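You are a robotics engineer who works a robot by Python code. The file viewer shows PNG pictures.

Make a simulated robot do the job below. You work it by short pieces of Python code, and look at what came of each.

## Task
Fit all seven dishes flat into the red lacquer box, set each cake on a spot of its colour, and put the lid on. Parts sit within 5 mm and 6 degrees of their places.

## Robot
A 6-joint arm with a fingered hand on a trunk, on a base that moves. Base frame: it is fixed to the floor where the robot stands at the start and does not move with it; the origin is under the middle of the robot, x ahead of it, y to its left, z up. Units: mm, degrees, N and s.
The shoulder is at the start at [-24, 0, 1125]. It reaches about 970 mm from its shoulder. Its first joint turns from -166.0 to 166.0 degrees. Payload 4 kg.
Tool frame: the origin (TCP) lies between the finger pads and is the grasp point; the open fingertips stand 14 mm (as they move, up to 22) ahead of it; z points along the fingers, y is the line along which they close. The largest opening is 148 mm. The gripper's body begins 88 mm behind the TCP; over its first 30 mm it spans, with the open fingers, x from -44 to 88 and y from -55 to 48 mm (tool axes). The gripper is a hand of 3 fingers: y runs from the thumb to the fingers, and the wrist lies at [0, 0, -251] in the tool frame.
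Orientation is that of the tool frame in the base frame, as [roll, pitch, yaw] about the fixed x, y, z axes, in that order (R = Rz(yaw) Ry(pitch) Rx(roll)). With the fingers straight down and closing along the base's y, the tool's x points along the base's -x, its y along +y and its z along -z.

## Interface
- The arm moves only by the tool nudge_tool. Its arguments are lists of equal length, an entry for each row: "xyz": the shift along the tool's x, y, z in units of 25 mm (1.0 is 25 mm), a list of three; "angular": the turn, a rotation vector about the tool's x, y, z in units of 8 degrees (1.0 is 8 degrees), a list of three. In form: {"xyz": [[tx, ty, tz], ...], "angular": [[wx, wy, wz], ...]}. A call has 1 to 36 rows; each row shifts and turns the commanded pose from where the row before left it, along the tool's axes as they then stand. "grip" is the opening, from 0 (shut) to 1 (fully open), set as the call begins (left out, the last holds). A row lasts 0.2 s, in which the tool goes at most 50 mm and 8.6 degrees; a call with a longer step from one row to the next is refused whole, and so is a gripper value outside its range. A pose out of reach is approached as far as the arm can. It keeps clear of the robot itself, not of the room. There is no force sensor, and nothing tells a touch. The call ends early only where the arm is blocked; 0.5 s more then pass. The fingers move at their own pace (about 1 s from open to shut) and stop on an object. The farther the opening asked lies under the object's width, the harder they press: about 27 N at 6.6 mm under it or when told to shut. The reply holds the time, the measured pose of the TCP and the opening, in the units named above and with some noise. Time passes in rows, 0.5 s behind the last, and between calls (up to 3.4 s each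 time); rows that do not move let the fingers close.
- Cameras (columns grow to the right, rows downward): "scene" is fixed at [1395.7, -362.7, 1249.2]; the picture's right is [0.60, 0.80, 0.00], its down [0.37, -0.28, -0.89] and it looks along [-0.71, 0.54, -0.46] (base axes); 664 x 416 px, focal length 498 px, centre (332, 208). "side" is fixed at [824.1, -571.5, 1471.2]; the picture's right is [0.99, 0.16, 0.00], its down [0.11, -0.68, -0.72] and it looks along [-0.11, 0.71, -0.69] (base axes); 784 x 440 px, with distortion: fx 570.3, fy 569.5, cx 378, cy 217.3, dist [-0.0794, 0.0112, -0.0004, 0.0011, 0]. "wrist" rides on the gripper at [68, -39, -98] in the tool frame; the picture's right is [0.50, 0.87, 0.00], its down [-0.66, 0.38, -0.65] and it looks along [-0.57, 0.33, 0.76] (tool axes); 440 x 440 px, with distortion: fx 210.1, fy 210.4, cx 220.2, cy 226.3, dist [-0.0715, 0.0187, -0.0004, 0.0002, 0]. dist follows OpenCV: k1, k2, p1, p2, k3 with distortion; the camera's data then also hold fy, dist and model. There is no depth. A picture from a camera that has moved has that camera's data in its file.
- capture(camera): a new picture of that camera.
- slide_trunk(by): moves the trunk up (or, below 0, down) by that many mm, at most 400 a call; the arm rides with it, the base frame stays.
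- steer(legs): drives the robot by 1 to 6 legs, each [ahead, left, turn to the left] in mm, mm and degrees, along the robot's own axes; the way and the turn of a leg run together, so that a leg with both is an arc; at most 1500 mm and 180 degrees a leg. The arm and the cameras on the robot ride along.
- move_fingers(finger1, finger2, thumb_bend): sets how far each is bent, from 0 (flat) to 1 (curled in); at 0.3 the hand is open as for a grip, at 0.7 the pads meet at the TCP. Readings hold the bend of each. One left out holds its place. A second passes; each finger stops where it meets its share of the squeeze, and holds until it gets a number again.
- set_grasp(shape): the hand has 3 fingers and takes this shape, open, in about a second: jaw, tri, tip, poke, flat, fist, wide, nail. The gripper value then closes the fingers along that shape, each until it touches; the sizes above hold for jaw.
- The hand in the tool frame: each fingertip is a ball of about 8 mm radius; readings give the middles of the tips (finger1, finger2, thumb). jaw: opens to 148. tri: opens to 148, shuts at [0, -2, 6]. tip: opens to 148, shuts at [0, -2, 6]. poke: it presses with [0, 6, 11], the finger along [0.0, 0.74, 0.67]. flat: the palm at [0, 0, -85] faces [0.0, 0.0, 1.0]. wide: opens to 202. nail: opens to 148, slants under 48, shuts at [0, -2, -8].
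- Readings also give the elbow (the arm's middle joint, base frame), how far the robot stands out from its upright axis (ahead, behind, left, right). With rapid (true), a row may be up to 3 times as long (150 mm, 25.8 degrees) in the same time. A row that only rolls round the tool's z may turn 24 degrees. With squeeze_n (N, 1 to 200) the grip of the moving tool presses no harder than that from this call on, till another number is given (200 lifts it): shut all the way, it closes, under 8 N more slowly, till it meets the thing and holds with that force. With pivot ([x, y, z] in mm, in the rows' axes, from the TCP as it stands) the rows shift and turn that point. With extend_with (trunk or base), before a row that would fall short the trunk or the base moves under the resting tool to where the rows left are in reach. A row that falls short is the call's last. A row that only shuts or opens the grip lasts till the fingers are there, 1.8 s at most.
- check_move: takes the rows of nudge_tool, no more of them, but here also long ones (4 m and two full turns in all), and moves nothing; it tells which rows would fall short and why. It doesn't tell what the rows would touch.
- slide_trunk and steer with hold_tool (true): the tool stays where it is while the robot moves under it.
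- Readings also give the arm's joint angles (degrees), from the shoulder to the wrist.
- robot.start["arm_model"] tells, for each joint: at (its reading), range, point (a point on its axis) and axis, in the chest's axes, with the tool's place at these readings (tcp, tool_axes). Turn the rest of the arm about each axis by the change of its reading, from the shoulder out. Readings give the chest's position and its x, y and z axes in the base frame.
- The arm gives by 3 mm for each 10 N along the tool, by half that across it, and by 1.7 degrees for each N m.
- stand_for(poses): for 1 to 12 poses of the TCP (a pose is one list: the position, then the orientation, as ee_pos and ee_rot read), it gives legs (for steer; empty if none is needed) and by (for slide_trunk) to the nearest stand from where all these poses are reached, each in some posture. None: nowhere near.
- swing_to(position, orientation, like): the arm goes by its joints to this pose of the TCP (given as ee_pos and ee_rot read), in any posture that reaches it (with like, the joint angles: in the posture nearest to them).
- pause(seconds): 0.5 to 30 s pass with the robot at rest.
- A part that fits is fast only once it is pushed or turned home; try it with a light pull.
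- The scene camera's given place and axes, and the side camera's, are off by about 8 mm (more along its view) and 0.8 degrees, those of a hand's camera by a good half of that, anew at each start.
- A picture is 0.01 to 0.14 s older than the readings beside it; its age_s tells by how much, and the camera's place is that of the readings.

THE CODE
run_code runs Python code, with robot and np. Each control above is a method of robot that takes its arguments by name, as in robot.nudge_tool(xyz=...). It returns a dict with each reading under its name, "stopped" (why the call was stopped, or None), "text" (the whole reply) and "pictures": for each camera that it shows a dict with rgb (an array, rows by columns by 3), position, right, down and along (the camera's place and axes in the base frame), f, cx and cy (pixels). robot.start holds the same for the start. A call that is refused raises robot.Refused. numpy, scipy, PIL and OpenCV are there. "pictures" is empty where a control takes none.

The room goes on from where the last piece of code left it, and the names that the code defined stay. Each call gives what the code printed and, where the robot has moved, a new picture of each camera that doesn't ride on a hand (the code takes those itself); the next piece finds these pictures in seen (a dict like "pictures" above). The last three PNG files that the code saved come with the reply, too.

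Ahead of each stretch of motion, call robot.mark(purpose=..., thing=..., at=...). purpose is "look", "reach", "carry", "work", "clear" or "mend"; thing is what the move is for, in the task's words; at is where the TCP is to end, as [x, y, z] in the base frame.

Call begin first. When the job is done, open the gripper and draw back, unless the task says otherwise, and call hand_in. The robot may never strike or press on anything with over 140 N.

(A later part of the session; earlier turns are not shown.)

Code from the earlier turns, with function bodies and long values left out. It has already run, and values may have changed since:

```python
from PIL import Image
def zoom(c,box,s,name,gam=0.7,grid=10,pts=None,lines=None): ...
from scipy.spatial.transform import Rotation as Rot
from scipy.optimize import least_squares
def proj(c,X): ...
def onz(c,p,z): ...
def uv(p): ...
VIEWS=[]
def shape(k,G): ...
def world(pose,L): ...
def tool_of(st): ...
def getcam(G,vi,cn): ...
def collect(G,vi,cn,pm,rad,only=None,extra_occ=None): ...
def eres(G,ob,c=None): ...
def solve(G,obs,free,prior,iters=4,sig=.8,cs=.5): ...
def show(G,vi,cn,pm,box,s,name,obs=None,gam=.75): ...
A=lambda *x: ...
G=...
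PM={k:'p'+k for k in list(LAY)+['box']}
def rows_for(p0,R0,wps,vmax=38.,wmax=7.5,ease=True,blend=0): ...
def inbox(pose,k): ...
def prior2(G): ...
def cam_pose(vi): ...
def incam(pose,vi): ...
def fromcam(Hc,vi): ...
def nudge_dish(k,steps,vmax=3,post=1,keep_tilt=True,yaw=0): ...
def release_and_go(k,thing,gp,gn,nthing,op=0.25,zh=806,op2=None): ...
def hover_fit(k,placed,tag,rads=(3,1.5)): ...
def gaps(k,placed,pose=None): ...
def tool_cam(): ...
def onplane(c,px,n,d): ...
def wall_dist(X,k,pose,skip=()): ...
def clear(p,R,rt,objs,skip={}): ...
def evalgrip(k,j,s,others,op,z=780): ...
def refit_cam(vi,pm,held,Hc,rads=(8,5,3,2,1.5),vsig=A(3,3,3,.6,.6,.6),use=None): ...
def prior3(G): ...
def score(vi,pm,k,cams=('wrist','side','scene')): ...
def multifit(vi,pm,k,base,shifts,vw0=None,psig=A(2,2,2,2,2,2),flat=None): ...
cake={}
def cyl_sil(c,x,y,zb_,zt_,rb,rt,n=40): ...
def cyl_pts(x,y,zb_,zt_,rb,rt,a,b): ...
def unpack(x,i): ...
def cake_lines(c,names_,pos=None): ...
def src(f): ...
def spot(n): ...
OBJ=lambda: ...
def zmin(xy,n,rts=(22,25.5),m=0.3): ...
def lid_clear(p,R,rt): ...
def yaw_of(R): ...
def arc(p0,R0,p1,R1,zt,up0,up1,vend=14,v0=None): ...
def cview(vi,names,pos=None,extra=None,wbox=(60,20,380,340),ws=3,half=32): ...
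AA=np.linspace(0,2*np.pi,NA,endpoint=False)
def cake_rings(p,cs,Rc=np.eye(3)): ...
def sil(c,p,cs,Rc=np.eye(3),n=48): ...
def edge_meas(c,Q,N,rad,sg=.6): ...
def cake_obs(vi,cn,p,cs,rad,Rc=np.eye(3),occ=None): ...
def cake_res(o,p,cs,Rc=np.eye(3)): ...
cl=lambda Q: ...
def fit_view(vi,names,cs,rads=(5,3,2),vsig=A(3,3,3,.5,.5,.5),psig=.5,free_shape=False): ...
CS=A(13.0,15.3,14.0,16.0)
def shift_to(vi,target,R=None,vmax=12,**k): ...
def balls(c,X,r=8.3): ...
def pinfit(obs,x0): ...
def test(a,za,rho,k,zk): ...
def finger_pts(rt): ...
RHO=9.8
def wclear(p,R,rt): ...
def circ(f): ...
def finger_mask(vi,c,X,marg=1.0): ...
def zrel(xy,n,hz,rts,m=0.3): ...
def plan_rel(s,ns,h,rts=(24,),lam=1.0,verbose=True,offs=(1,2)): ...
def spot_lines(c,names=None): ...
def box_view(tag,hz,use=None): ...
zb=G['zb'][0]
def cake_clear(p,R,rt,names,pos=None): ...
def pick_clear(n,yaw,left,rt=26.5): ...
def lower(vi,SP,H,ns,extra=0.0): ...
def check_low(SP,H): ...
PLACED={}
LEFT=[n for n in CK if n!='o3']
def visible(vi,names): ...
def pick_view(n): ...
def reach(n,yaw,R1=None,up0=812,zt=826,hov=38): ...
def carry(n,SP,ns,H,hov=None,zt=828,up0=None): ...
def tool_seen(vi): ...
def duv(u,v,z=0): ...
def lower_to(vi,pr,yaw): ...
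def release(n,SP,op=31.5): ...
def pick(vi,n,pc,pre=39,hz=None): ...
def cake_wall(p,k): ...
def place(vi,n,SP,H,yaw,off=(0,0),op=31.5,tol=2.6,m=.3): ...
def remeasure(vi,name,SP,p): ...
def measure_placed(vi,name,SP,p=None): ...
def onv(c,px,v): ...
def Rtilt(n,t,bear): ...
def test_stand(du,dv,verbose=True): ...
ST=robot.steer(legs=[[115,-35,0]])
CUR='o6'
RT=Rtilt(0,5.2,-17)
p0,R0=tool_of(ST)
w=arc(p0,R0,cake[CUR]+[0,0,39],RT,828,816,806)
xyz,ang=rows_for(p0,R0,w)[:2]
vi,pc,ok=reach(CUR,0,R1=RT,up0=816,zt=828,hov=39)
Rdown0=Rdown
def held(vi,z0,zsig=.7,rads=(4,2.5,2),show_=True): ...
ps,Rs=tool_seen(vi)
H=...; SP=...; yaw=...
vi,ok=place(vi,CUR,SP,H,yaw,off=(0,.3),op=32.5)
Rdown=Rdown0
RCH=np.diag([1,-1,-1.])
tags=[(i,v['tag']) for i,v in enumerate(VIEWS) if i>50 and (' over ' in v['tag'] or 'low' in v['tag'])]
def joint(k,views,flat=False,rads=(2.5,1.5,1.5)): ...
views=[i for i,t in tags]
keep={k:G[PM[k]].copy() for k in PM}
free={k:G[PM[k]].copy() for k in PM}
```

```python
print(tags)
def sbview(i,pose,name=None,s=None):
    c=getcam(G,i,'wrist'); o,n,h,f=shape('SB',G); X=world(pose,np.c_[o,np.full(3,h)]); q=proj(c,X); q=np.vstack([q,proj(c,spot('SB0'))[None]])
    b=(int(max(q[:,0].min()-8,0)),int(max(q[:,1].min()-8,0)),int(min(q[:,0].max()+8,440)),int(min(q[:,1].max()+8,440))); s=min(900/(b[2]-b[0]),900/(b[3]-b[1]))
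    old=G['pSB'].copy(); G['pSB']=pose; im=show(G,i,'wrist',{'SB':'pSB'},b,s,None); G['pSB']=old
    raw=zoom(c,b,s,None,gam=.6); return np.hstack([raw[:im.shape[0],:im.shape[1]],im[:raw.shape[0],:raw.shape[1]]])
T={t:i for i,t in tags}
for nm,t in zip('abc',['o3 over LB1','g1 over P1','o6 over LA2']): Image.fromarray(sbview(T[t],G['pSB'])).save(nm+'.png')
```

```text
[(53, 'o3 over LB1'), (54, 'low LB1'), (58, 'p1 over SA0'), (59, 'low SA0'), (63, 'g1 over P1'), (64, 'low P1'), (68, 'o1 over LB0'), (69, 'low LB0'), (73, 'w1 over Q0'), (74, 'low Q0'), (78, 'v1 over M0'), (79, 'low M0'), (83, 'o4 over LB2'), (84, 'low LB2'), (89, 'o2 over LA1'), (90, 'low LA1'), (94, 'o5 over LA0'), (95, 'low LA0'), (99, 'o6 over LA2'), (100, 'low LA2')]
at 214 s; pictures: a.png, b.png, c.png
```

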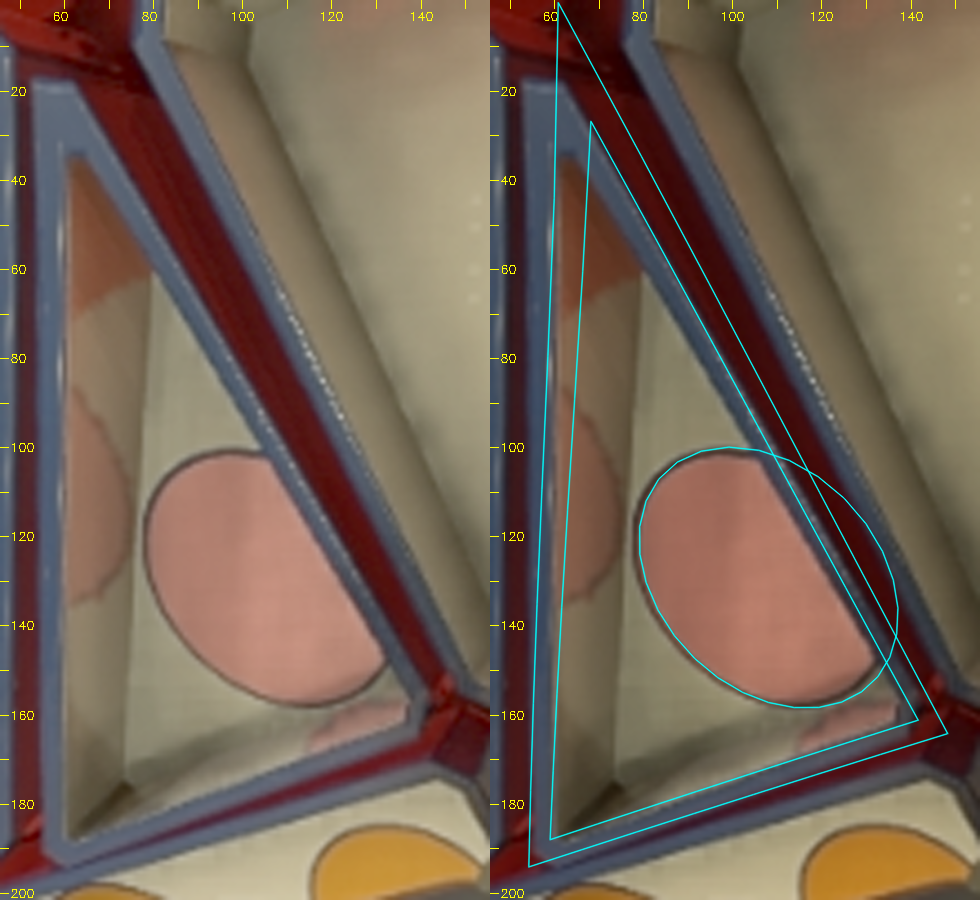

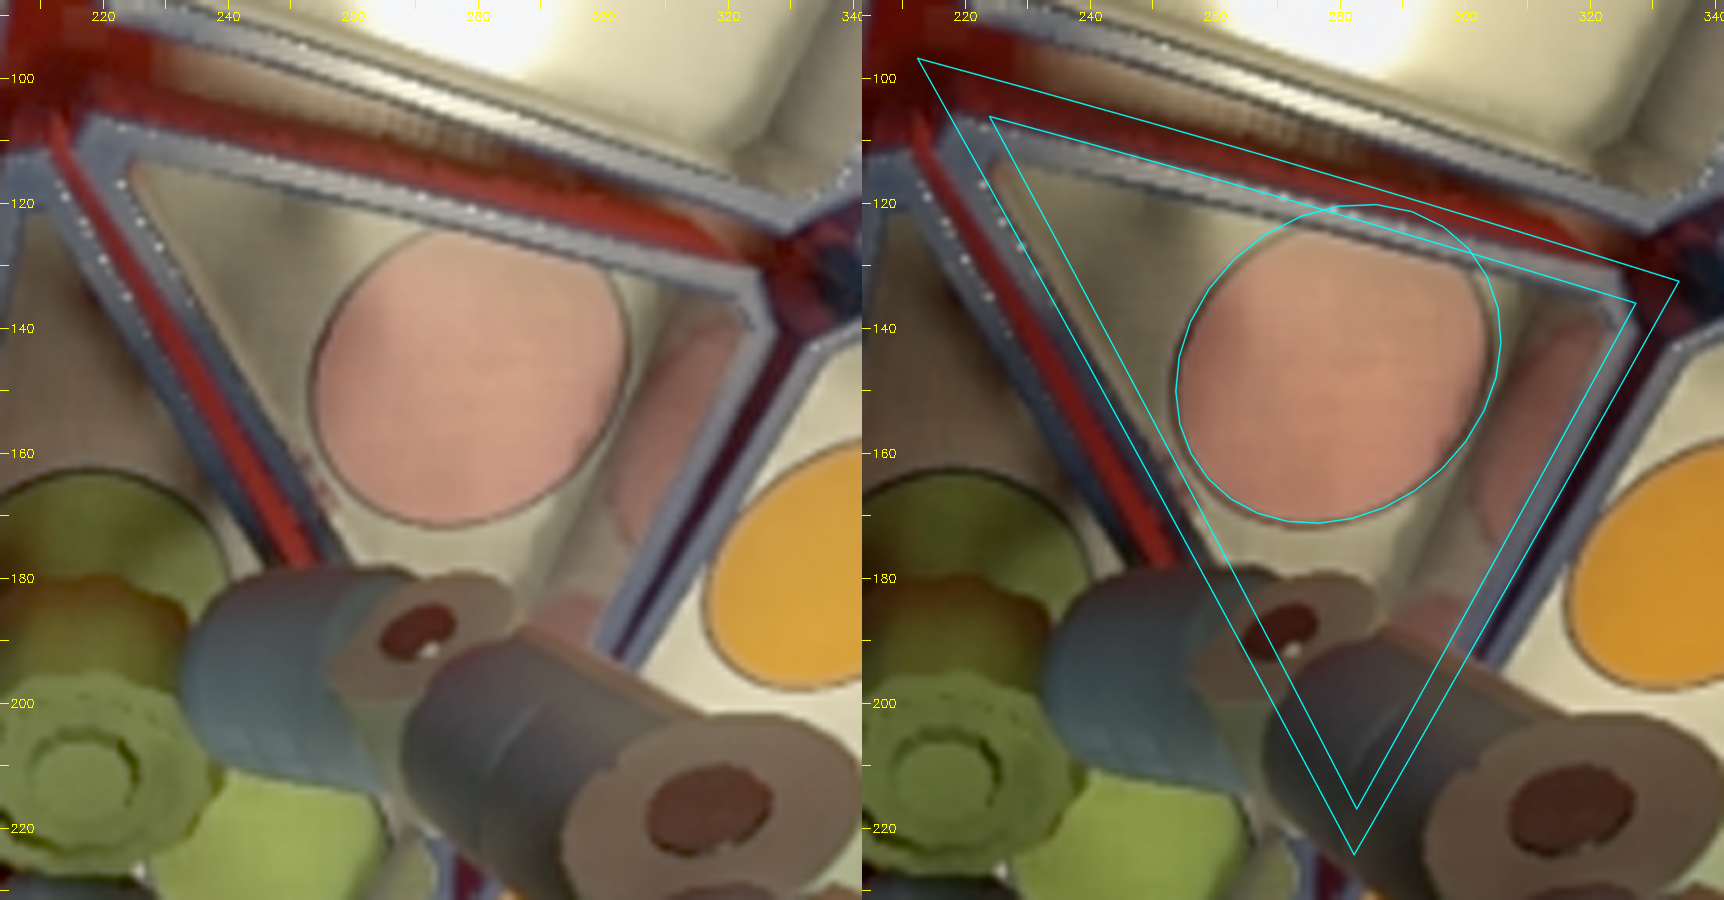

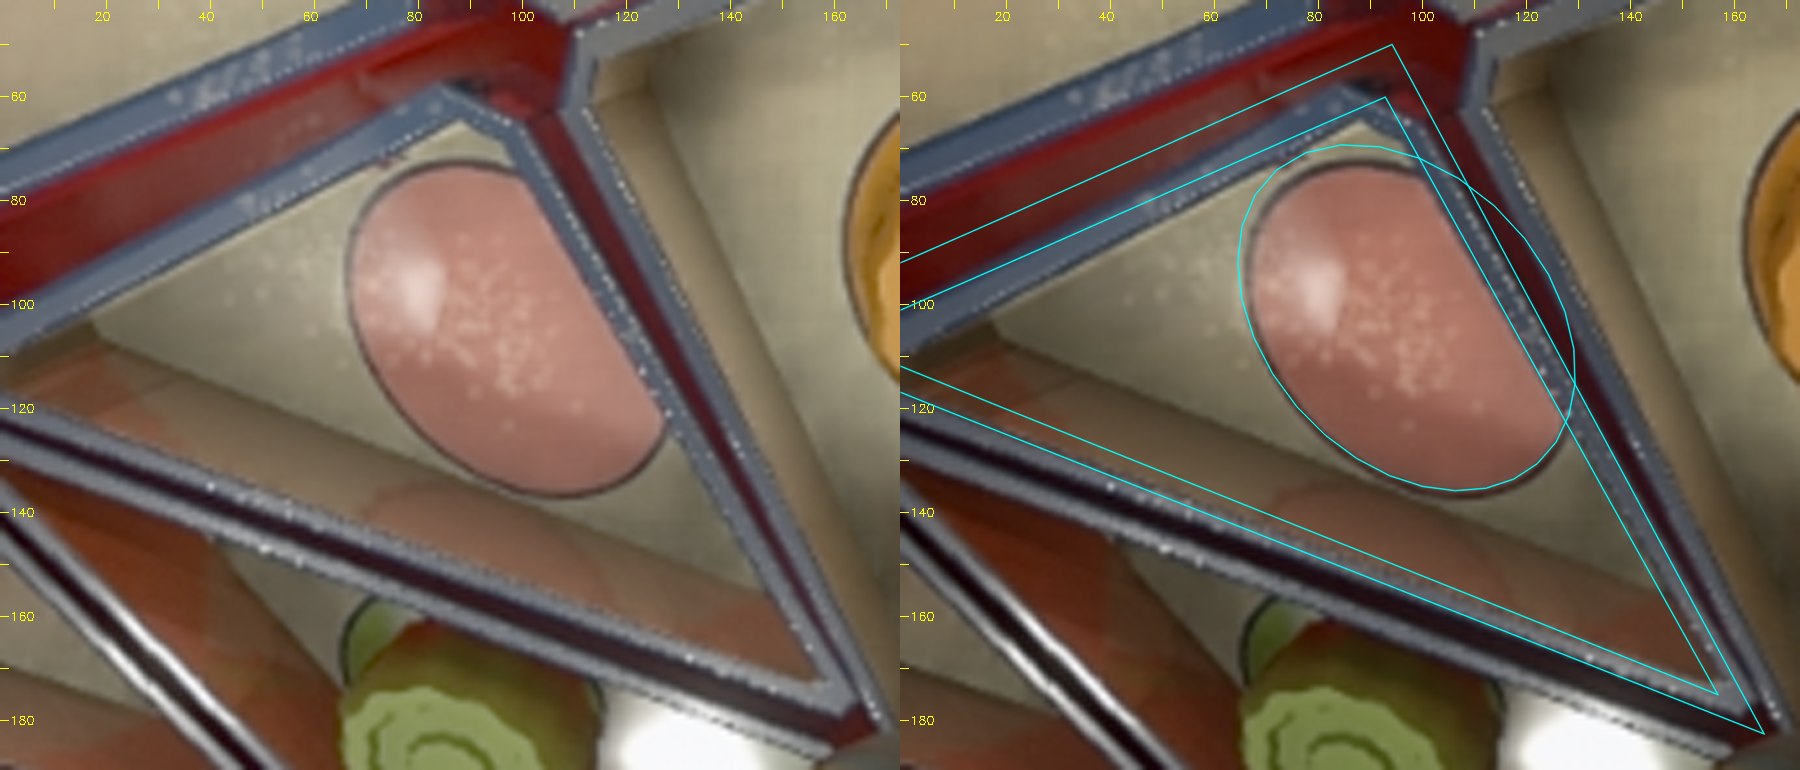

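```python
vs=[53,54,63,64,83,99,100]; base=keep['SB'].copy(); res=[]
for dy in(2,3.5):
    for d in[duv(0,-1.5),duv(1,-1.5),duv(-1,-1),duv(0,-2.5)]:
        G['pSB']=base+np.r_[d,dy,0,0]; joint('SB',vs,flat=True,rads=(2.5,1.5)); s=sum(score(i,PM,'SB') for i in vs); res.append((s,G['pSB'].copy())); print('  score',round(s))
G['pSB']=max(res,key=lambda r:r[0])[1].copy(); flatSB=G['pSB'].copy()
joint('SB',views,rads=(1.5,1.5)); freeSB=G['pSB'].copy(); G['pSB']=flatSB
for nm,t in zip('abc',['o3 over LB1','g1 over P1','o6 over LA2']): Image.fromarray(sbview(T[t],G['pSB'])).save(nm+'.png')
```

```text
SB [714.62 -27.86 760.94 -61.32   0.01   0.01] inbox [-0.9  0.8 -0.   2.8  0.   0. ] [0.16, 0.16, 0.26, 0.3, 0.18, 0.31, 0.36]
  score 1514
SB [714.65 -27.85 760.94 -61.32   0.01   0.01] inbox [-0.9  0.8 -0.   2.8  0.   0. ] [0.17, 0.15, 0.28, 0.28, 0.17, 0.3, 0.35]
  score 1513
SB [713.85 -28.1  760.97 -61.27  -0.01  -0.  ] inbox [-1.   0.   0.   2.9 -0.  -0. ] [0.41, 0.38, 0.39, 0.5, 0.51, 0.27, 0.35]
  score 1241
SB [714.59 -28.06 760.94 -61.09   0.     0.01] inbox [-0.7  0.7 -0.   3.   0.   0. ] [0.23, 0.28, 0.22, 0.3, 0.2, 0.34, 0.31]
  score 1395
SB [714.64 -27.85 760.94 -61.29   0.01   0.01] inbox [-0.9  0.8 -0.   2.8  0.   0. ] [0.17, 0.17, 0.26, 0.28, 0.18, 0.29, 0.36]
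  score 1511
SB [714.66 -27.85 760.94 -61.28   0.01   0.01] inbox [-0.9  0.8 -0.   2.8  0.   0. ] [0.17, 0.19, 0.25, 0.28, 0.16, 0.29, 0.36]
  score 1510
SB [714.06 -27.94 760.98 -61.23  -0.01  -0.01] inbox [-1.   0.3  0.   2.9 -0.  -0. ] [0.36, 0.36, 0.29, 0.33, 0.44, 0.24, 0.33]
  score 1334
SB [714.48 -28.71 760.95 -59.54  -0.    -0.  ] inbox [-0.2  0.3 -0.   4.6 -0.  -0. ] [0.58, 0.55, 0.6, 0.53, 0.39, 0.49, 0.51]
  score 964
SB [714.55 -27.85 760.93 -61.41   0.15   0.42] inbox [-0.9  0.8 -0.   2.7  0.1  0.4] [0.12, 0.16, 0.23, 0.2, 0.21, 0.22, 0.1, 0.15, 0.16, 0.15, 0.25, 0.18, 0.27, 0.24, 0.27]
at 214 s; pictures: a.png, b.png, c.png
```

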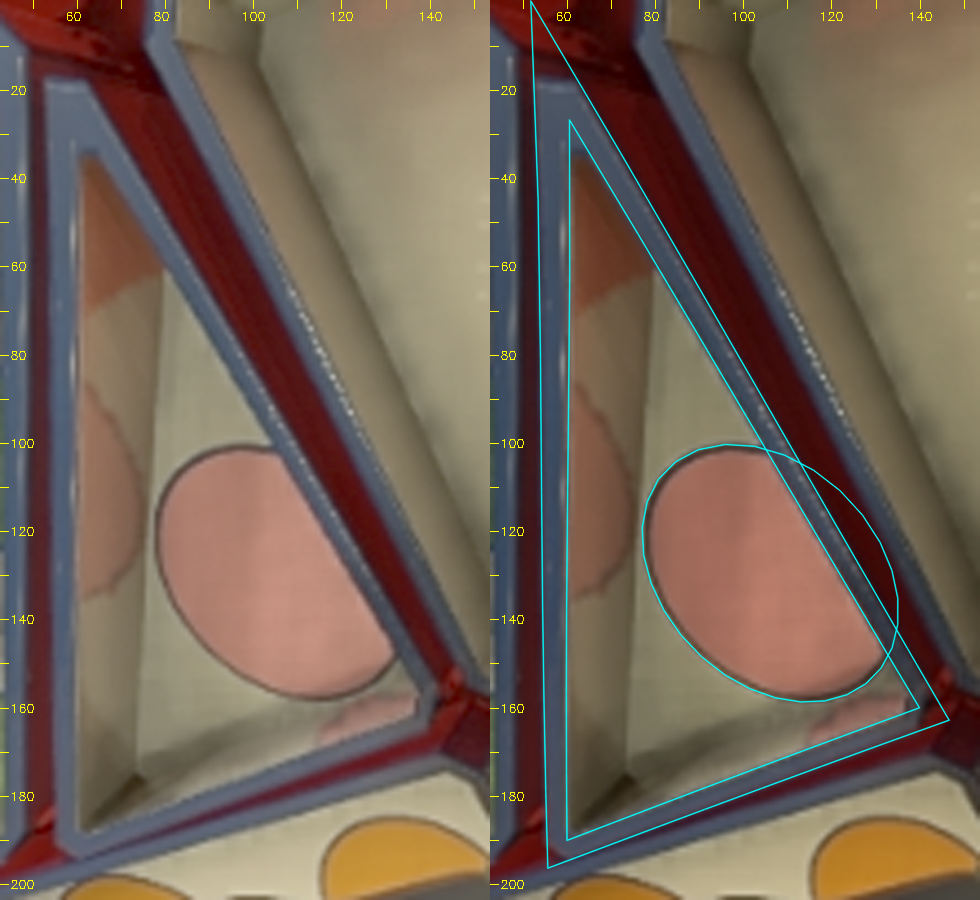

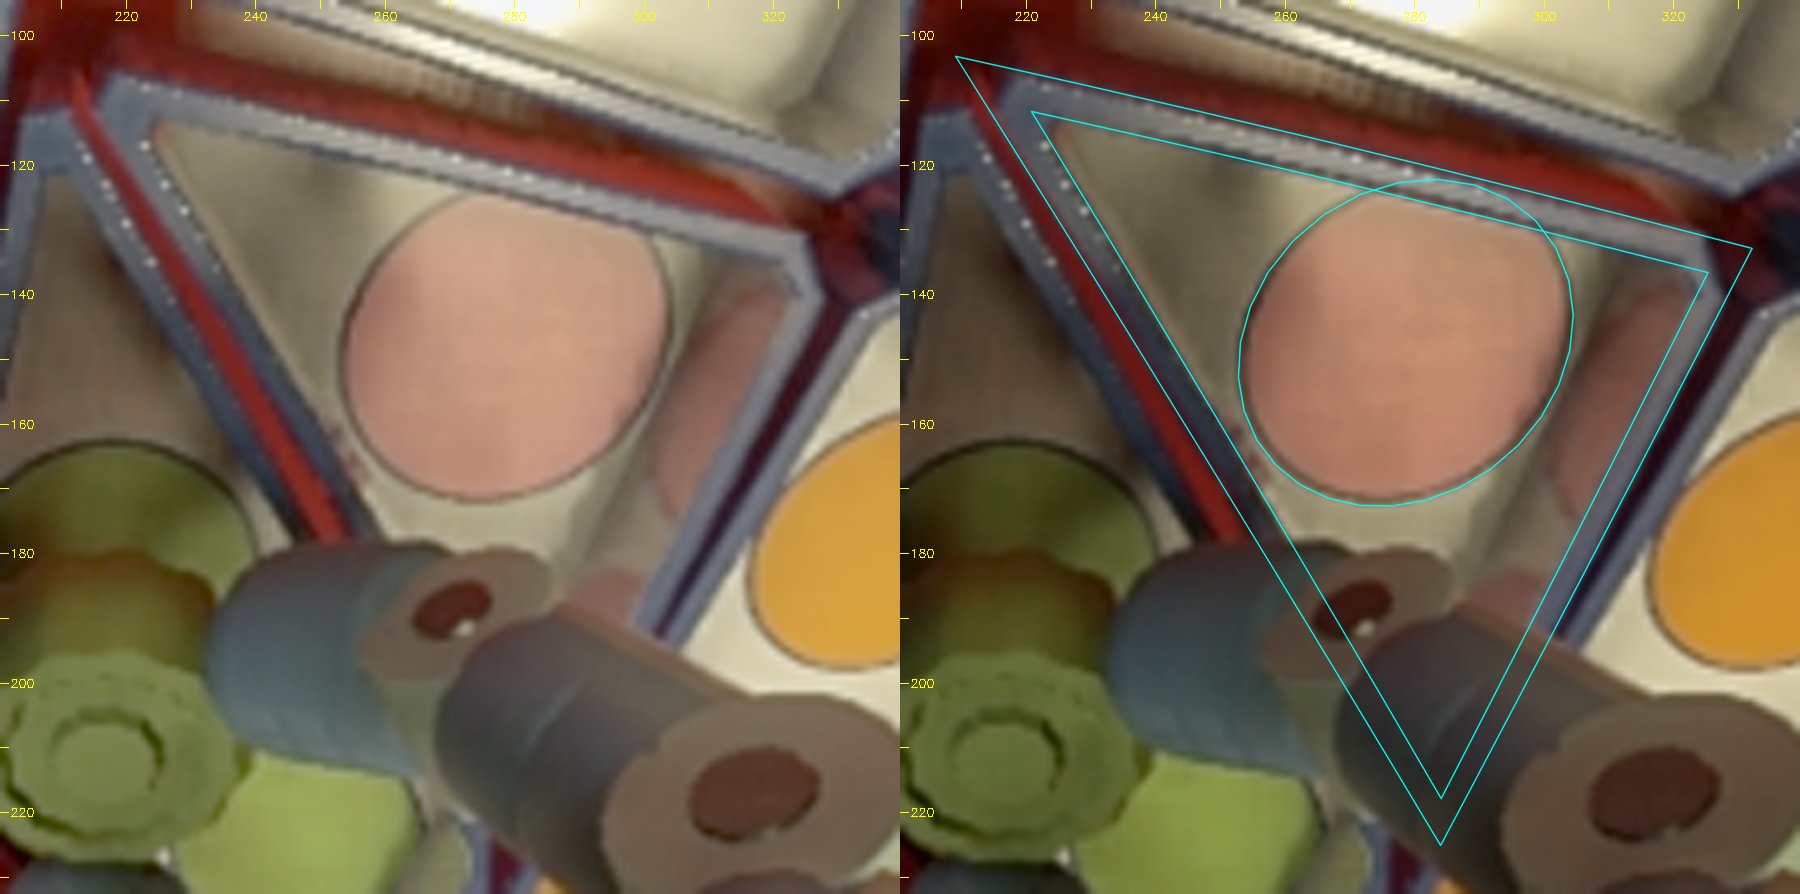

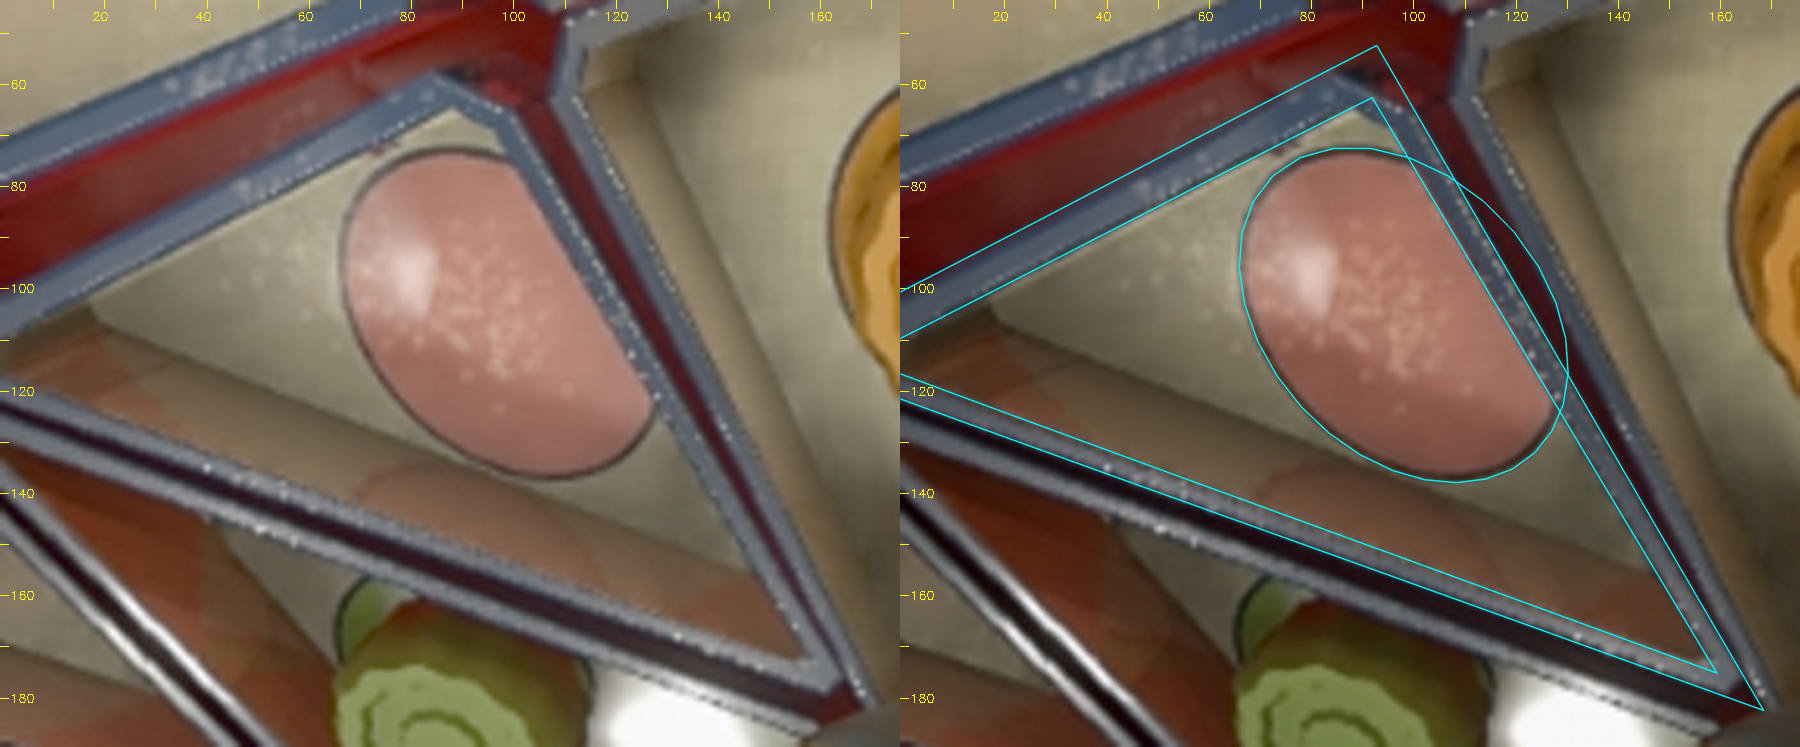

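```python
G['spSB']=A(0.,0.)
for k in ['SA','Q','P','M','LA','LB']: G[PM[k]]=A(*free[k][:2],zb,free[k][3],0,0)
i6=[i for i,v in enumerate(VIEWS) if v['tag']=='o6 hover'][0]; c=getcam(G,i6,'wrist')
for px in[(165,42),(140,140),(120,200)]: print([np.round(uv(onz(c,A(*px),z)),1) for z in(752,756,760)])
def tray_clear(p,R,rt):
    X=(p+finger_pts(rt)@R.T).reshape(-1,3); U=X@duv(1,0)
    return (np.hypot(np.maximum(U-1009,0),np.maximum(X[:,2]-762,0))-RHO).min()
print(np.arange(-20,100,10))
for n,l in(('g2',['g2','p2']),('p2',['g2','p2']),('g2',['g2']),('p2',['p2'])):
    print(n,l,np.round([min(pick_clear(n,y,l,27.5),tray_clear(cake[n]+[0,0,19],Rdown(y),27.5)) for y in range(-20,100,10)]).astype(int))
```

```text
[array([1009.9, -362.8]), array([1010.3, -362.4]), array([1010.7, -362. ])]
[array([1013.1, -416.2]), array([1013.4, -414.2]), array([1013.7, -412.2])]
[array([1012.1, -470. ]), array([1012.5, -466.4]), array([1012.8, -462.7])]
[-20 -10   0  10  20  30  40  50  60  70  80  90]
g2 ['g2', 'p2'] [ 3  2  1  2  2 -1 -3 -2  0  5  8  5]
p2 ['g2', 'p2'] [-6 -7 -7 -7 -6 -5 -3  1  5  1 -3 -5]
g2 ['g2'] [ 3  2  1  2  3  5  8 12 16 12  8  5]
p2 ['p2'] [-6 -7 -7 -7 -6 -5 -3  1  5  1 -3 -5]
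at 214 s; pictures: none, as the robot has not moved
```

```python
CUR='p2'; HZ=19.5
vi,pc,ok=reach(CUR,60,up0=817,zt=829,hov=39)
if ok: H,ok=pick(vi,CUR,pc+duv(.6,0),pre=37.5)
if ok:
    SP='SB0'; vi,H,yaw=carry(CUR,SP,[60],H,zt=830,up0=802)
```

```text
t 216.3 stopped None pos [1052.4, 212.4, 790.6] uv [1039.   -270.44] rot [-179.7, 0.3, 176.1] open 32.3 q [5.2, 53.0, 0.0, 51.9, 0.7, 64.2, -65.9]
   tips [[21.7, 11.5, 6.0], [-21.0, 12.2, 5.9], [-0.4, -23.6, 6.4]] [0.61, 0.61, 0.61] chest [387.1, -38.6, 1030.4]
   rows 12 err [-0.41  1.06  1.  ] [-0.32 -0.28  0.1 ]
p2 used ['p2'] vw [-0.44  0.47  0.84 -0.04 -0.03 -0.01] moved [-0.3  0. ] pts 43 res 0.25 in tool [ 1.4 -1.1 38.6]
t 217.4 stopped None pos [1052.0, 210.0, 771.4] uv [1037.59 -272.42] rot [-179.7, 0.5, 176.0] open 36.4 q [5.3, 54.3, 0.0, 52.4, 0.8, 62.2, -66.0]
   tips [[22.6, 13.7, 6.1], [-22.8, 14.7, 6.1], [0.4, -25.9, 5.9]] [0.6, 0.6, 0.6] chest [387.1, -38.6, 1030.4]
   rows 4 err [ 0.27 -1.1  -0.34] [-0.01 -0.2  -0.1 ]
t 218.5 stopped None pos [1052.0, 210.0, 771.6] uv [1037.59 -272.42] rot [-179.7, 0.5, 176.0] open 25.7 q [5.3, 54.3, 0.0, 52.4, 0.8, 62.2, -66.0]
   tips [[17.8, 9.8, 5.7], [-18.0, 9.5, 5.7], [0.2, -21.4, 5.6]] [0.64, 0.63, 0.63] chest [387.1, -38.6, 1030.4]
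tips centre [-0.  -0.7] 20.7 picture [ 0.9  0.2 19.9] 30
hz 20.2 opening 25.7
SB0 yaw 60 offset uv [0. 0.] TCP z 795.6 fall 12.6
t 221.8 stopped None pos [717.3, -28.6, 809.2] uv [ 632.17 -340.15] rot [179.9, -0.2, 176.1] open 25.7 q [27.2, 7.6, 0.0, 142.2, 14.1, 21.3, -100.4]
   tips [[17.8, 9.8, 5.7], [-18.0, 9.5, 5.7], [0.2, -21.4, 5.6]] [0.64, 0.63, 0.63] chest [387.0, -38.6, 1030.4]
   rows 14 err [ 1.53 -0.47 -0.37] [0.11 0.19 0.1 ]
vw [ 0.37  0.33 -0.19  0.02 -0.1  -0.03] [('LB', 243, 0.2), ('LA', 78, 0.21), ('M', 211, 0.18), ('SA', 64, 0.39), ('SB', 117, 0.25), ('Q', 309, 0.18), ('P', 150, 0.16), ('box', 271, 0.2)]
seen-read [0.2 0.2 0.8] opening 25.7
tips centre [-0.  -0.7] 20.7 picture [ 0.7 -0.4 19.5] 27
cake - spot [ 1.8 -0.5 27.1]
at 222 s; pictures: scene, side, b.png, c.png, a.png
```

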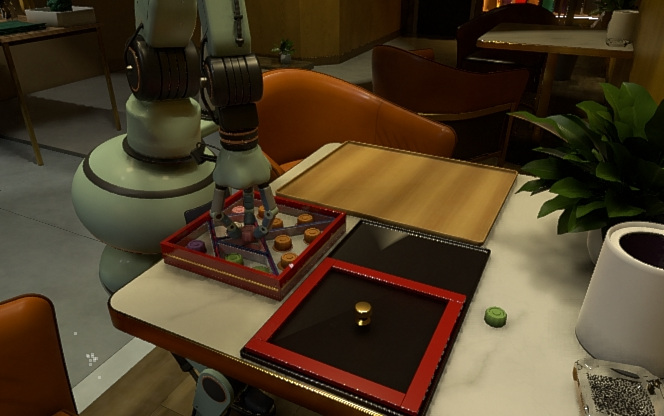

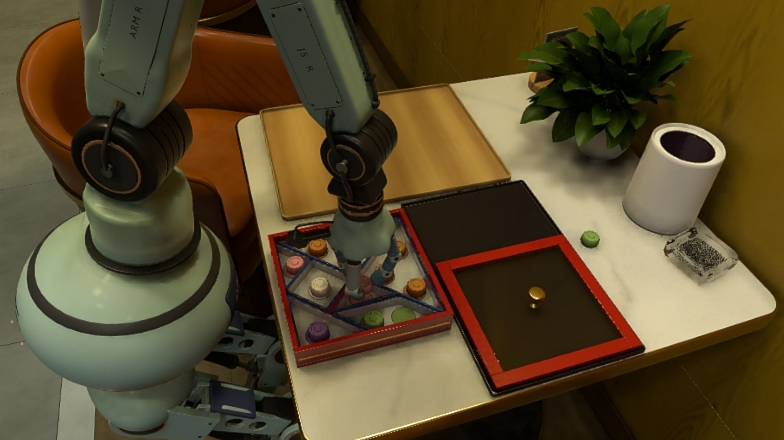

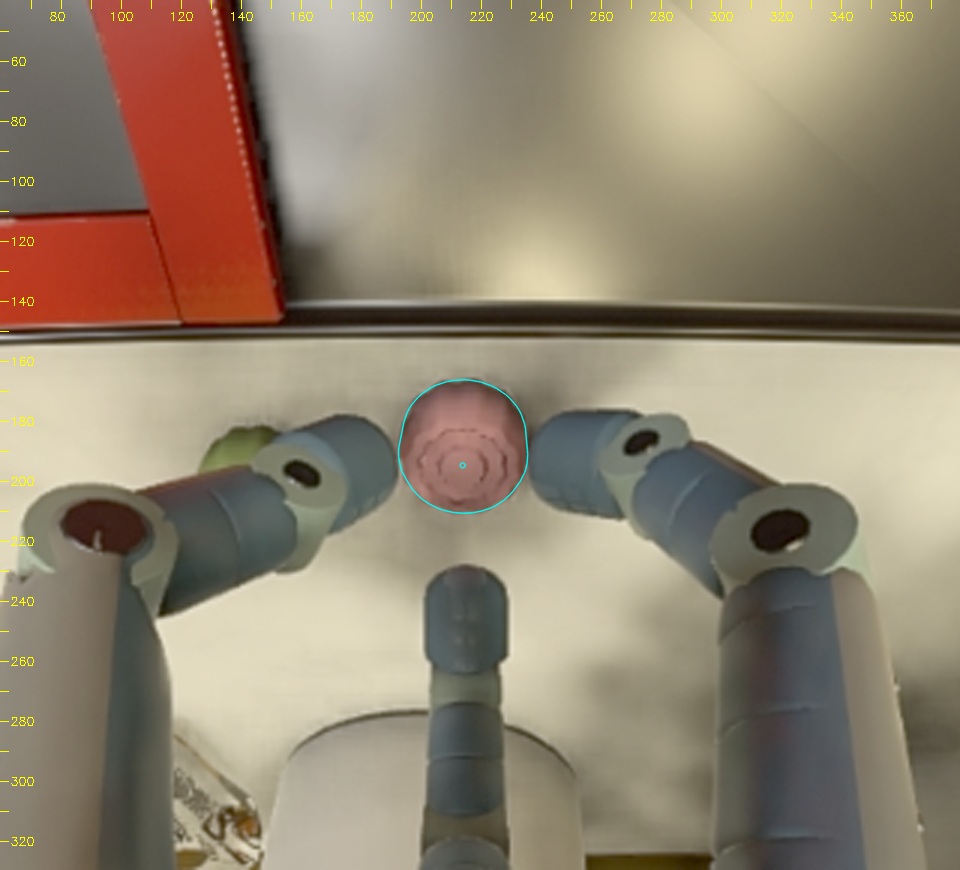

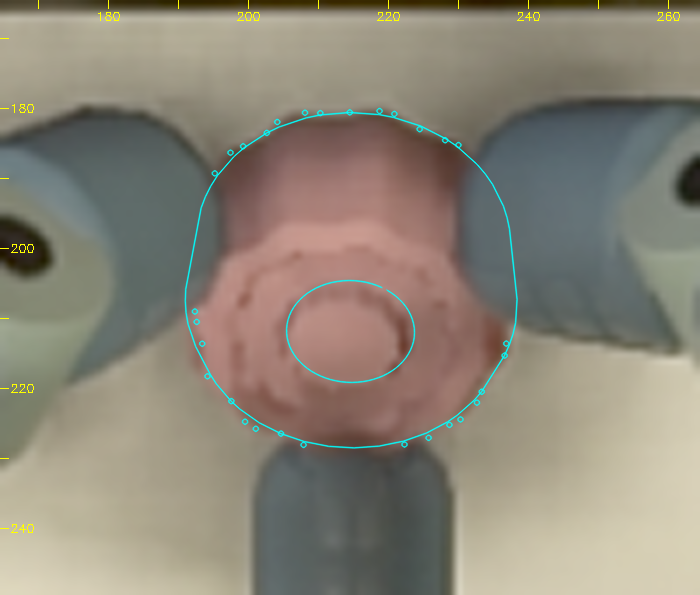

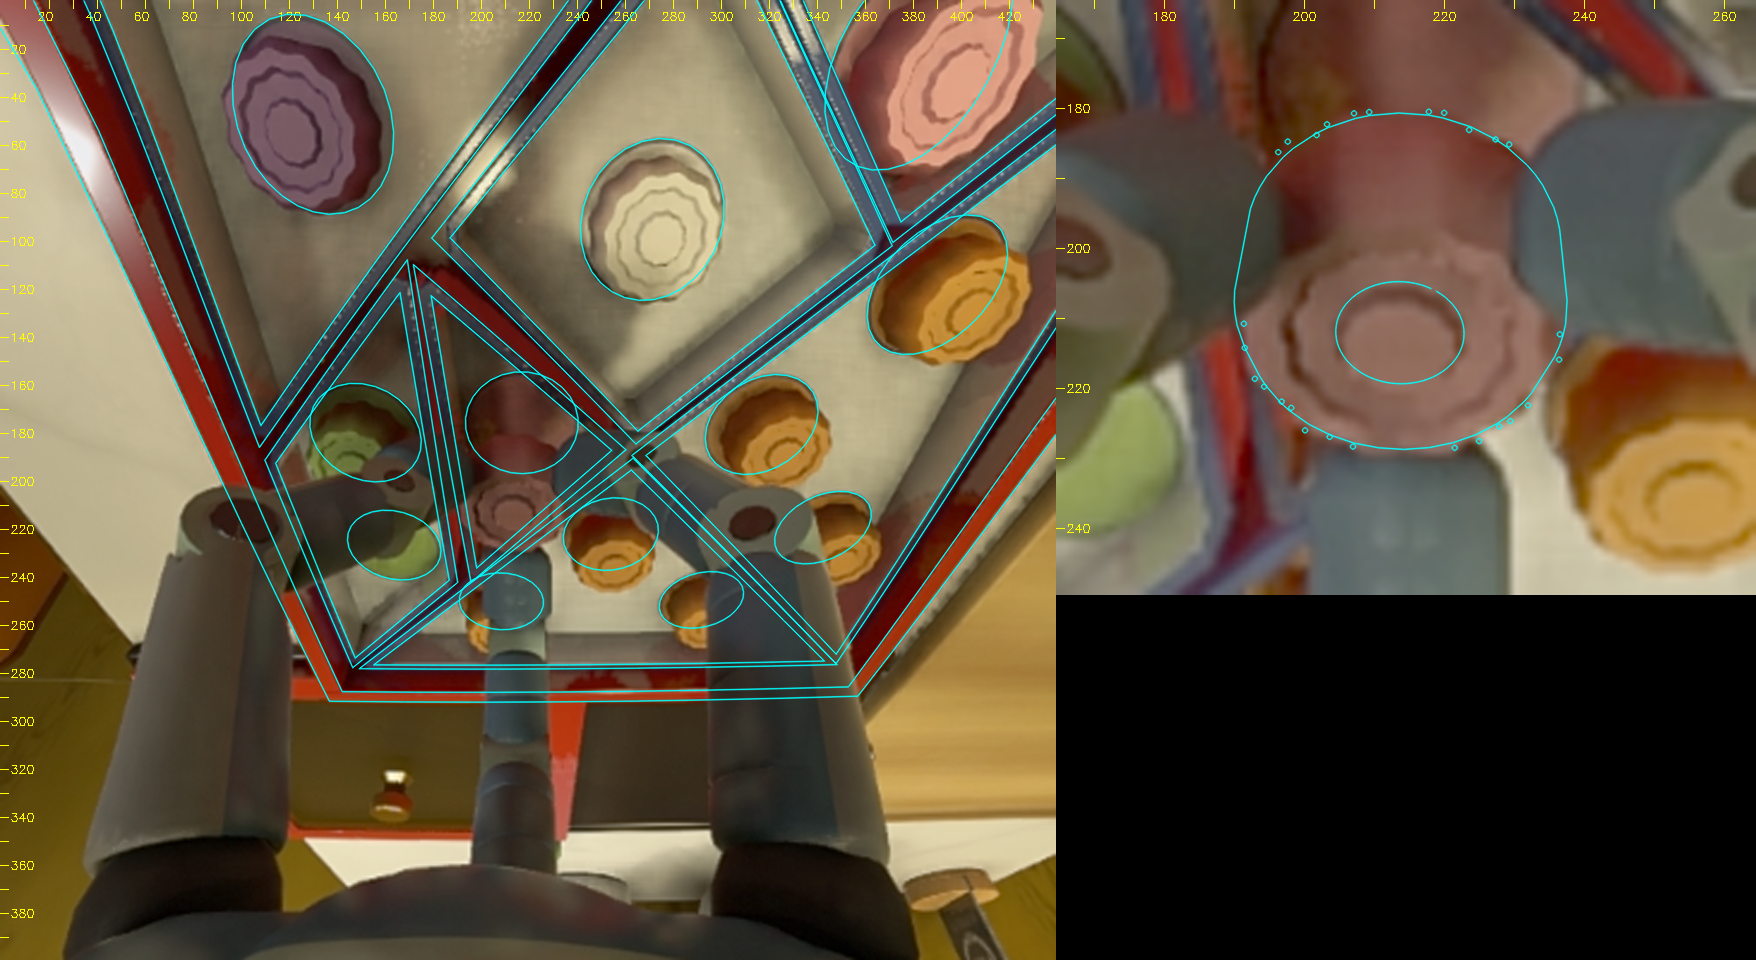

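```python
for n_ in('v1','w1','o4','o3','g1'): remeasure(vi,n_,PLACED[n_][0],PLACED[n_][1])
vi,ok=place(vi,CUR,SP,H,yaw,off=(-.3,0),op=32)
```

```text
v1 M0 [0.8 1.2] 0.73 43
w1 Q0 [ 0.8 -1.2] 0.46 43
o4 LB2 [ 1.2 -0.1] 0.5 47
o3 LB1 [-0.7  1.1] 0.28 37
g1 P1 [1.5 0.7] 0.36 22
release z 795.7 fall 12.9
t 222.8 stopped None pos [714.6, -26.7, 796.3] uv [ 630.57 -337.26] rot [180.0, -0.2, 176.1] open 26.8 q [26.9, 9.9, 0.0, 142.8, 16.0, 18.5, -102.1]
   tips [[17.8, 9.8, 5.7], [-16.9, 10.9, 6.0], [0.0, -19.8, 5.0]] [0.63, 0.63, 0.62] chest [387.1, -38.7, 1030.4]
   rows 3 err [-0.63  1.5   1.37] [ 0.05  0.08 -0.02]
vw [ 0.8  -0.1   0.22 -0.01 -0.04 -0.07] [('LB', 223, 0.21), ('LA', 88, 0.18), ('M', 232, 0.22), ('SA', 49, 0.32), ('SB', 90, 0.24), ('Q', 324, 0.16), ('P', 150, 0.21), ('box', 252, 0.19)]
cake - spot [-0.7  0.1 12.8] clear held 0.3 open 0.3
uv [-0.6  0.4 12.8] cake-wall 3.4
t 223.9 stopped None pos [714.7, -26.7, 796.5] uv [ 630.66 -337.3 ] rot [180.0, -0.2, 176.1] open 31.6 q [26.9, 9.9, 0.0, 142.8, 16.0, 18.5, -102.1]
   tips [[20.0, 11.5, 6.2], [-20.3, 11.6, 5.6], [0.0, -23.1, 4.9]] [0.62, 0.62, 0.61] chest [387.1, -38.6, 1030.4]
vw [ 0.8  -0.07  0.26 -0.   -0.03 -0.06] [('LB', 212, 0.21), ('LA', 97, 0.27), ('M', 233, 0.2), ('SA', 51, 0.31), ('SB', 107, 0.26), ('Q', 321, 0.18), ('P', 156, 0.19), ('box', 260, 0.2)]
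p2 on SB0 off [-0.1  1. ] 1.0 27
at 224 s; pictures: scene, side, a.png
```

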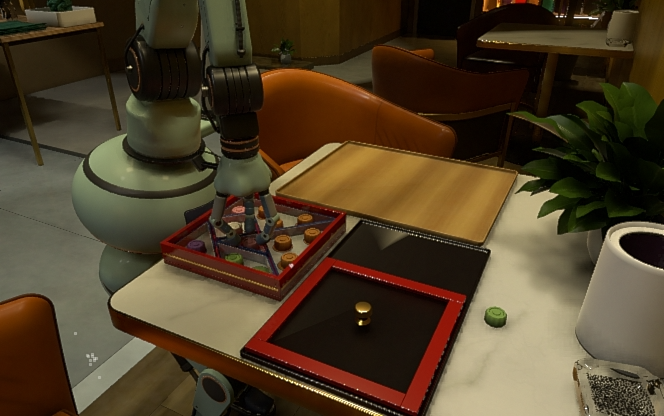

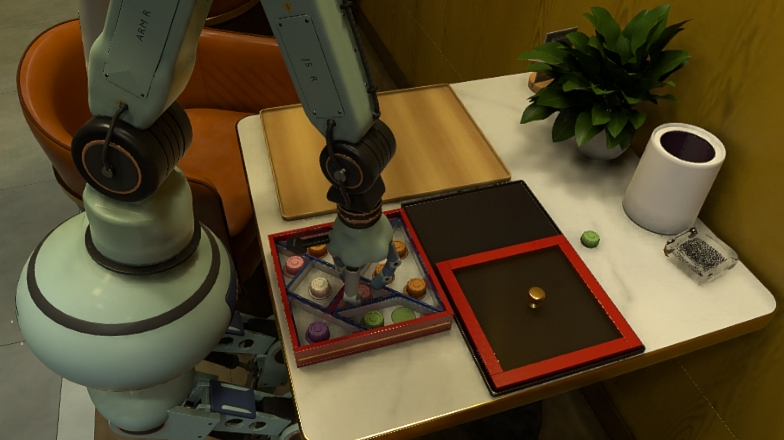

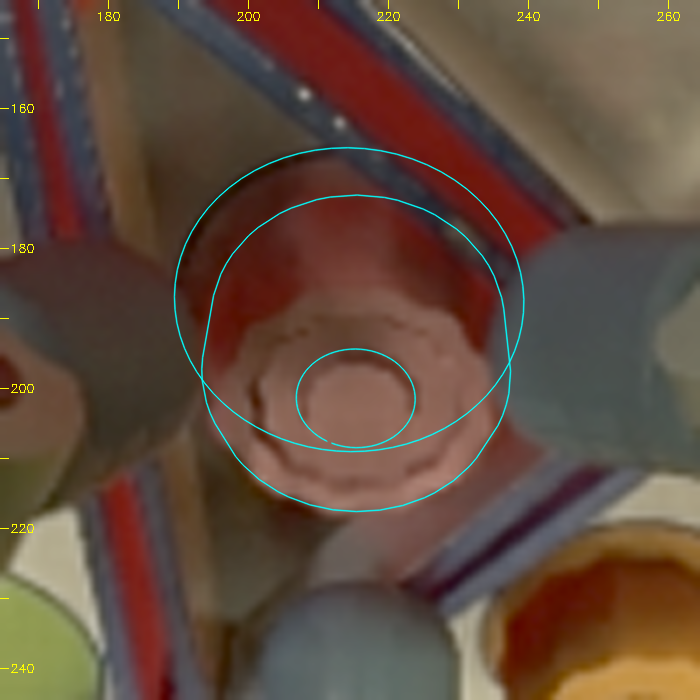

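```python
CUR='g2'
vi,pc,ok=reach(CUR,52,up0=814,zt=829,hov=39)
if ok: H,ok=pick(vi,CUR,pc,pre=39)
if ok:
    SP='P0'; vi,H,yaw=carry(CUR,SP,[26,30,34],H,zt=830,up0=802)
```

```text
t 227.4 stopped None pos [1087.2, 168.4, 789.7] uv [1050.99 -325.24] rot [179.7, 0.1, 168.0] open 32.8 q [9.9, 58.1, 0.0, 41.7, 2.1, 69.3, -62.8]
   tips [[21.4, 11.5, 5.9], [-20.7, 11.6, 6.7], [0.0, -23.9, 5.7]] [0.62, 0.61, 0.61] chest [387.1, -38.6, 1030.4]
   rows 15 err [ 0.69 -0.53  0.1 ] [ 0.27 -0.16  0.  ]
g2 used ['g2'] vw [-0.05  0.21  1.41 -0.03 -0.01 -0.  ] moved [-0.2 -0.1] pts 42 res 0.25 in tool [ 2.5  0.4 37.2]
t 228.5 stopped None pos [1085.1, 168.6, 771.7] uv [1049.19 -324.14] rot [179.7, 0.2, 168.0] open 39.1 q [9.8, 58.7, 0.0, 43.4, 2.1, 67.0, -62.7]
   tips [[23.9, 14.3, 6.1], [-24.3, 13.6, 5.9], [0.2, -26.9, 6.3]] [0.6, 0.59, 0.59] chest [387.2, -38.6, 1030.4]
   rows 4 err [ 0.24 -0.5  -0.29] [-0.02 -0.1   0.  ]
t 229.6 stopped None pos [1085.1, 168.7, 771.5] uv [1049.23 -324.05] rot [179.7, 0.2, 168.0] open 26.4 q [9.7, 58.7, 0.0, 43.4, 2.1, 66.9, -62.7]
   tips [[18.3, 10.3, 6.0], [-18.0, 9.6, 5.7], [0.2, -21.3, 5.7]] [0.63, 0.63, 0.62] chest [387.1, -38.6, 1030.4]
tips centre [ 0.3 -0.4] 20.9 picture [ 0.6 -0.3 19.8] 30
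hz 20.1 opening 26.4
P0 yaw 26 offset uv [0. 0.] TCP z 795.7 fall 12.9
t 232.7 stopped None pos [782.9, -52.0, 812.2] uv [ 680.87 -389.94] rot [-179.7, -0.2, 142.0] open 27.7 q [30.6, 13.8, 0.0, 130.1, 11.9, 27.5, -67.1]
   tips [[17.8, 9.9, 4.9], [-18.0, 9.6, 5.7], [-0.6, -21.2, 4.9]] [0.63, 0.63, 0.62] chest [387.4, -38.6, 1030.4]
   rows 13 err [-2.04 -0.74  2.48] [-0.11  0.34  0.  ]
vw [-0.01  0.54  0.67 -0.05 -0.11  0.09] [('LB', 50, 0.13), ('LA', 270, 0.14), ('M', 122, 0.23), ('SB', 267, 0.36), ('Q', 23, 0.53), ('P', 250, 0.23), ('box', 187, 0.19)]
seen-read [ 0.5  0.7 -0.8] opening 27.7
tips centre [-0.  -0.6] 20.7 picture [ 0.8 -0.4 19.3] 29
cake - spot [-1.8 -0.  28.8]
at 233 s; pictures: scene, side, b.png, c.png, a.png
```

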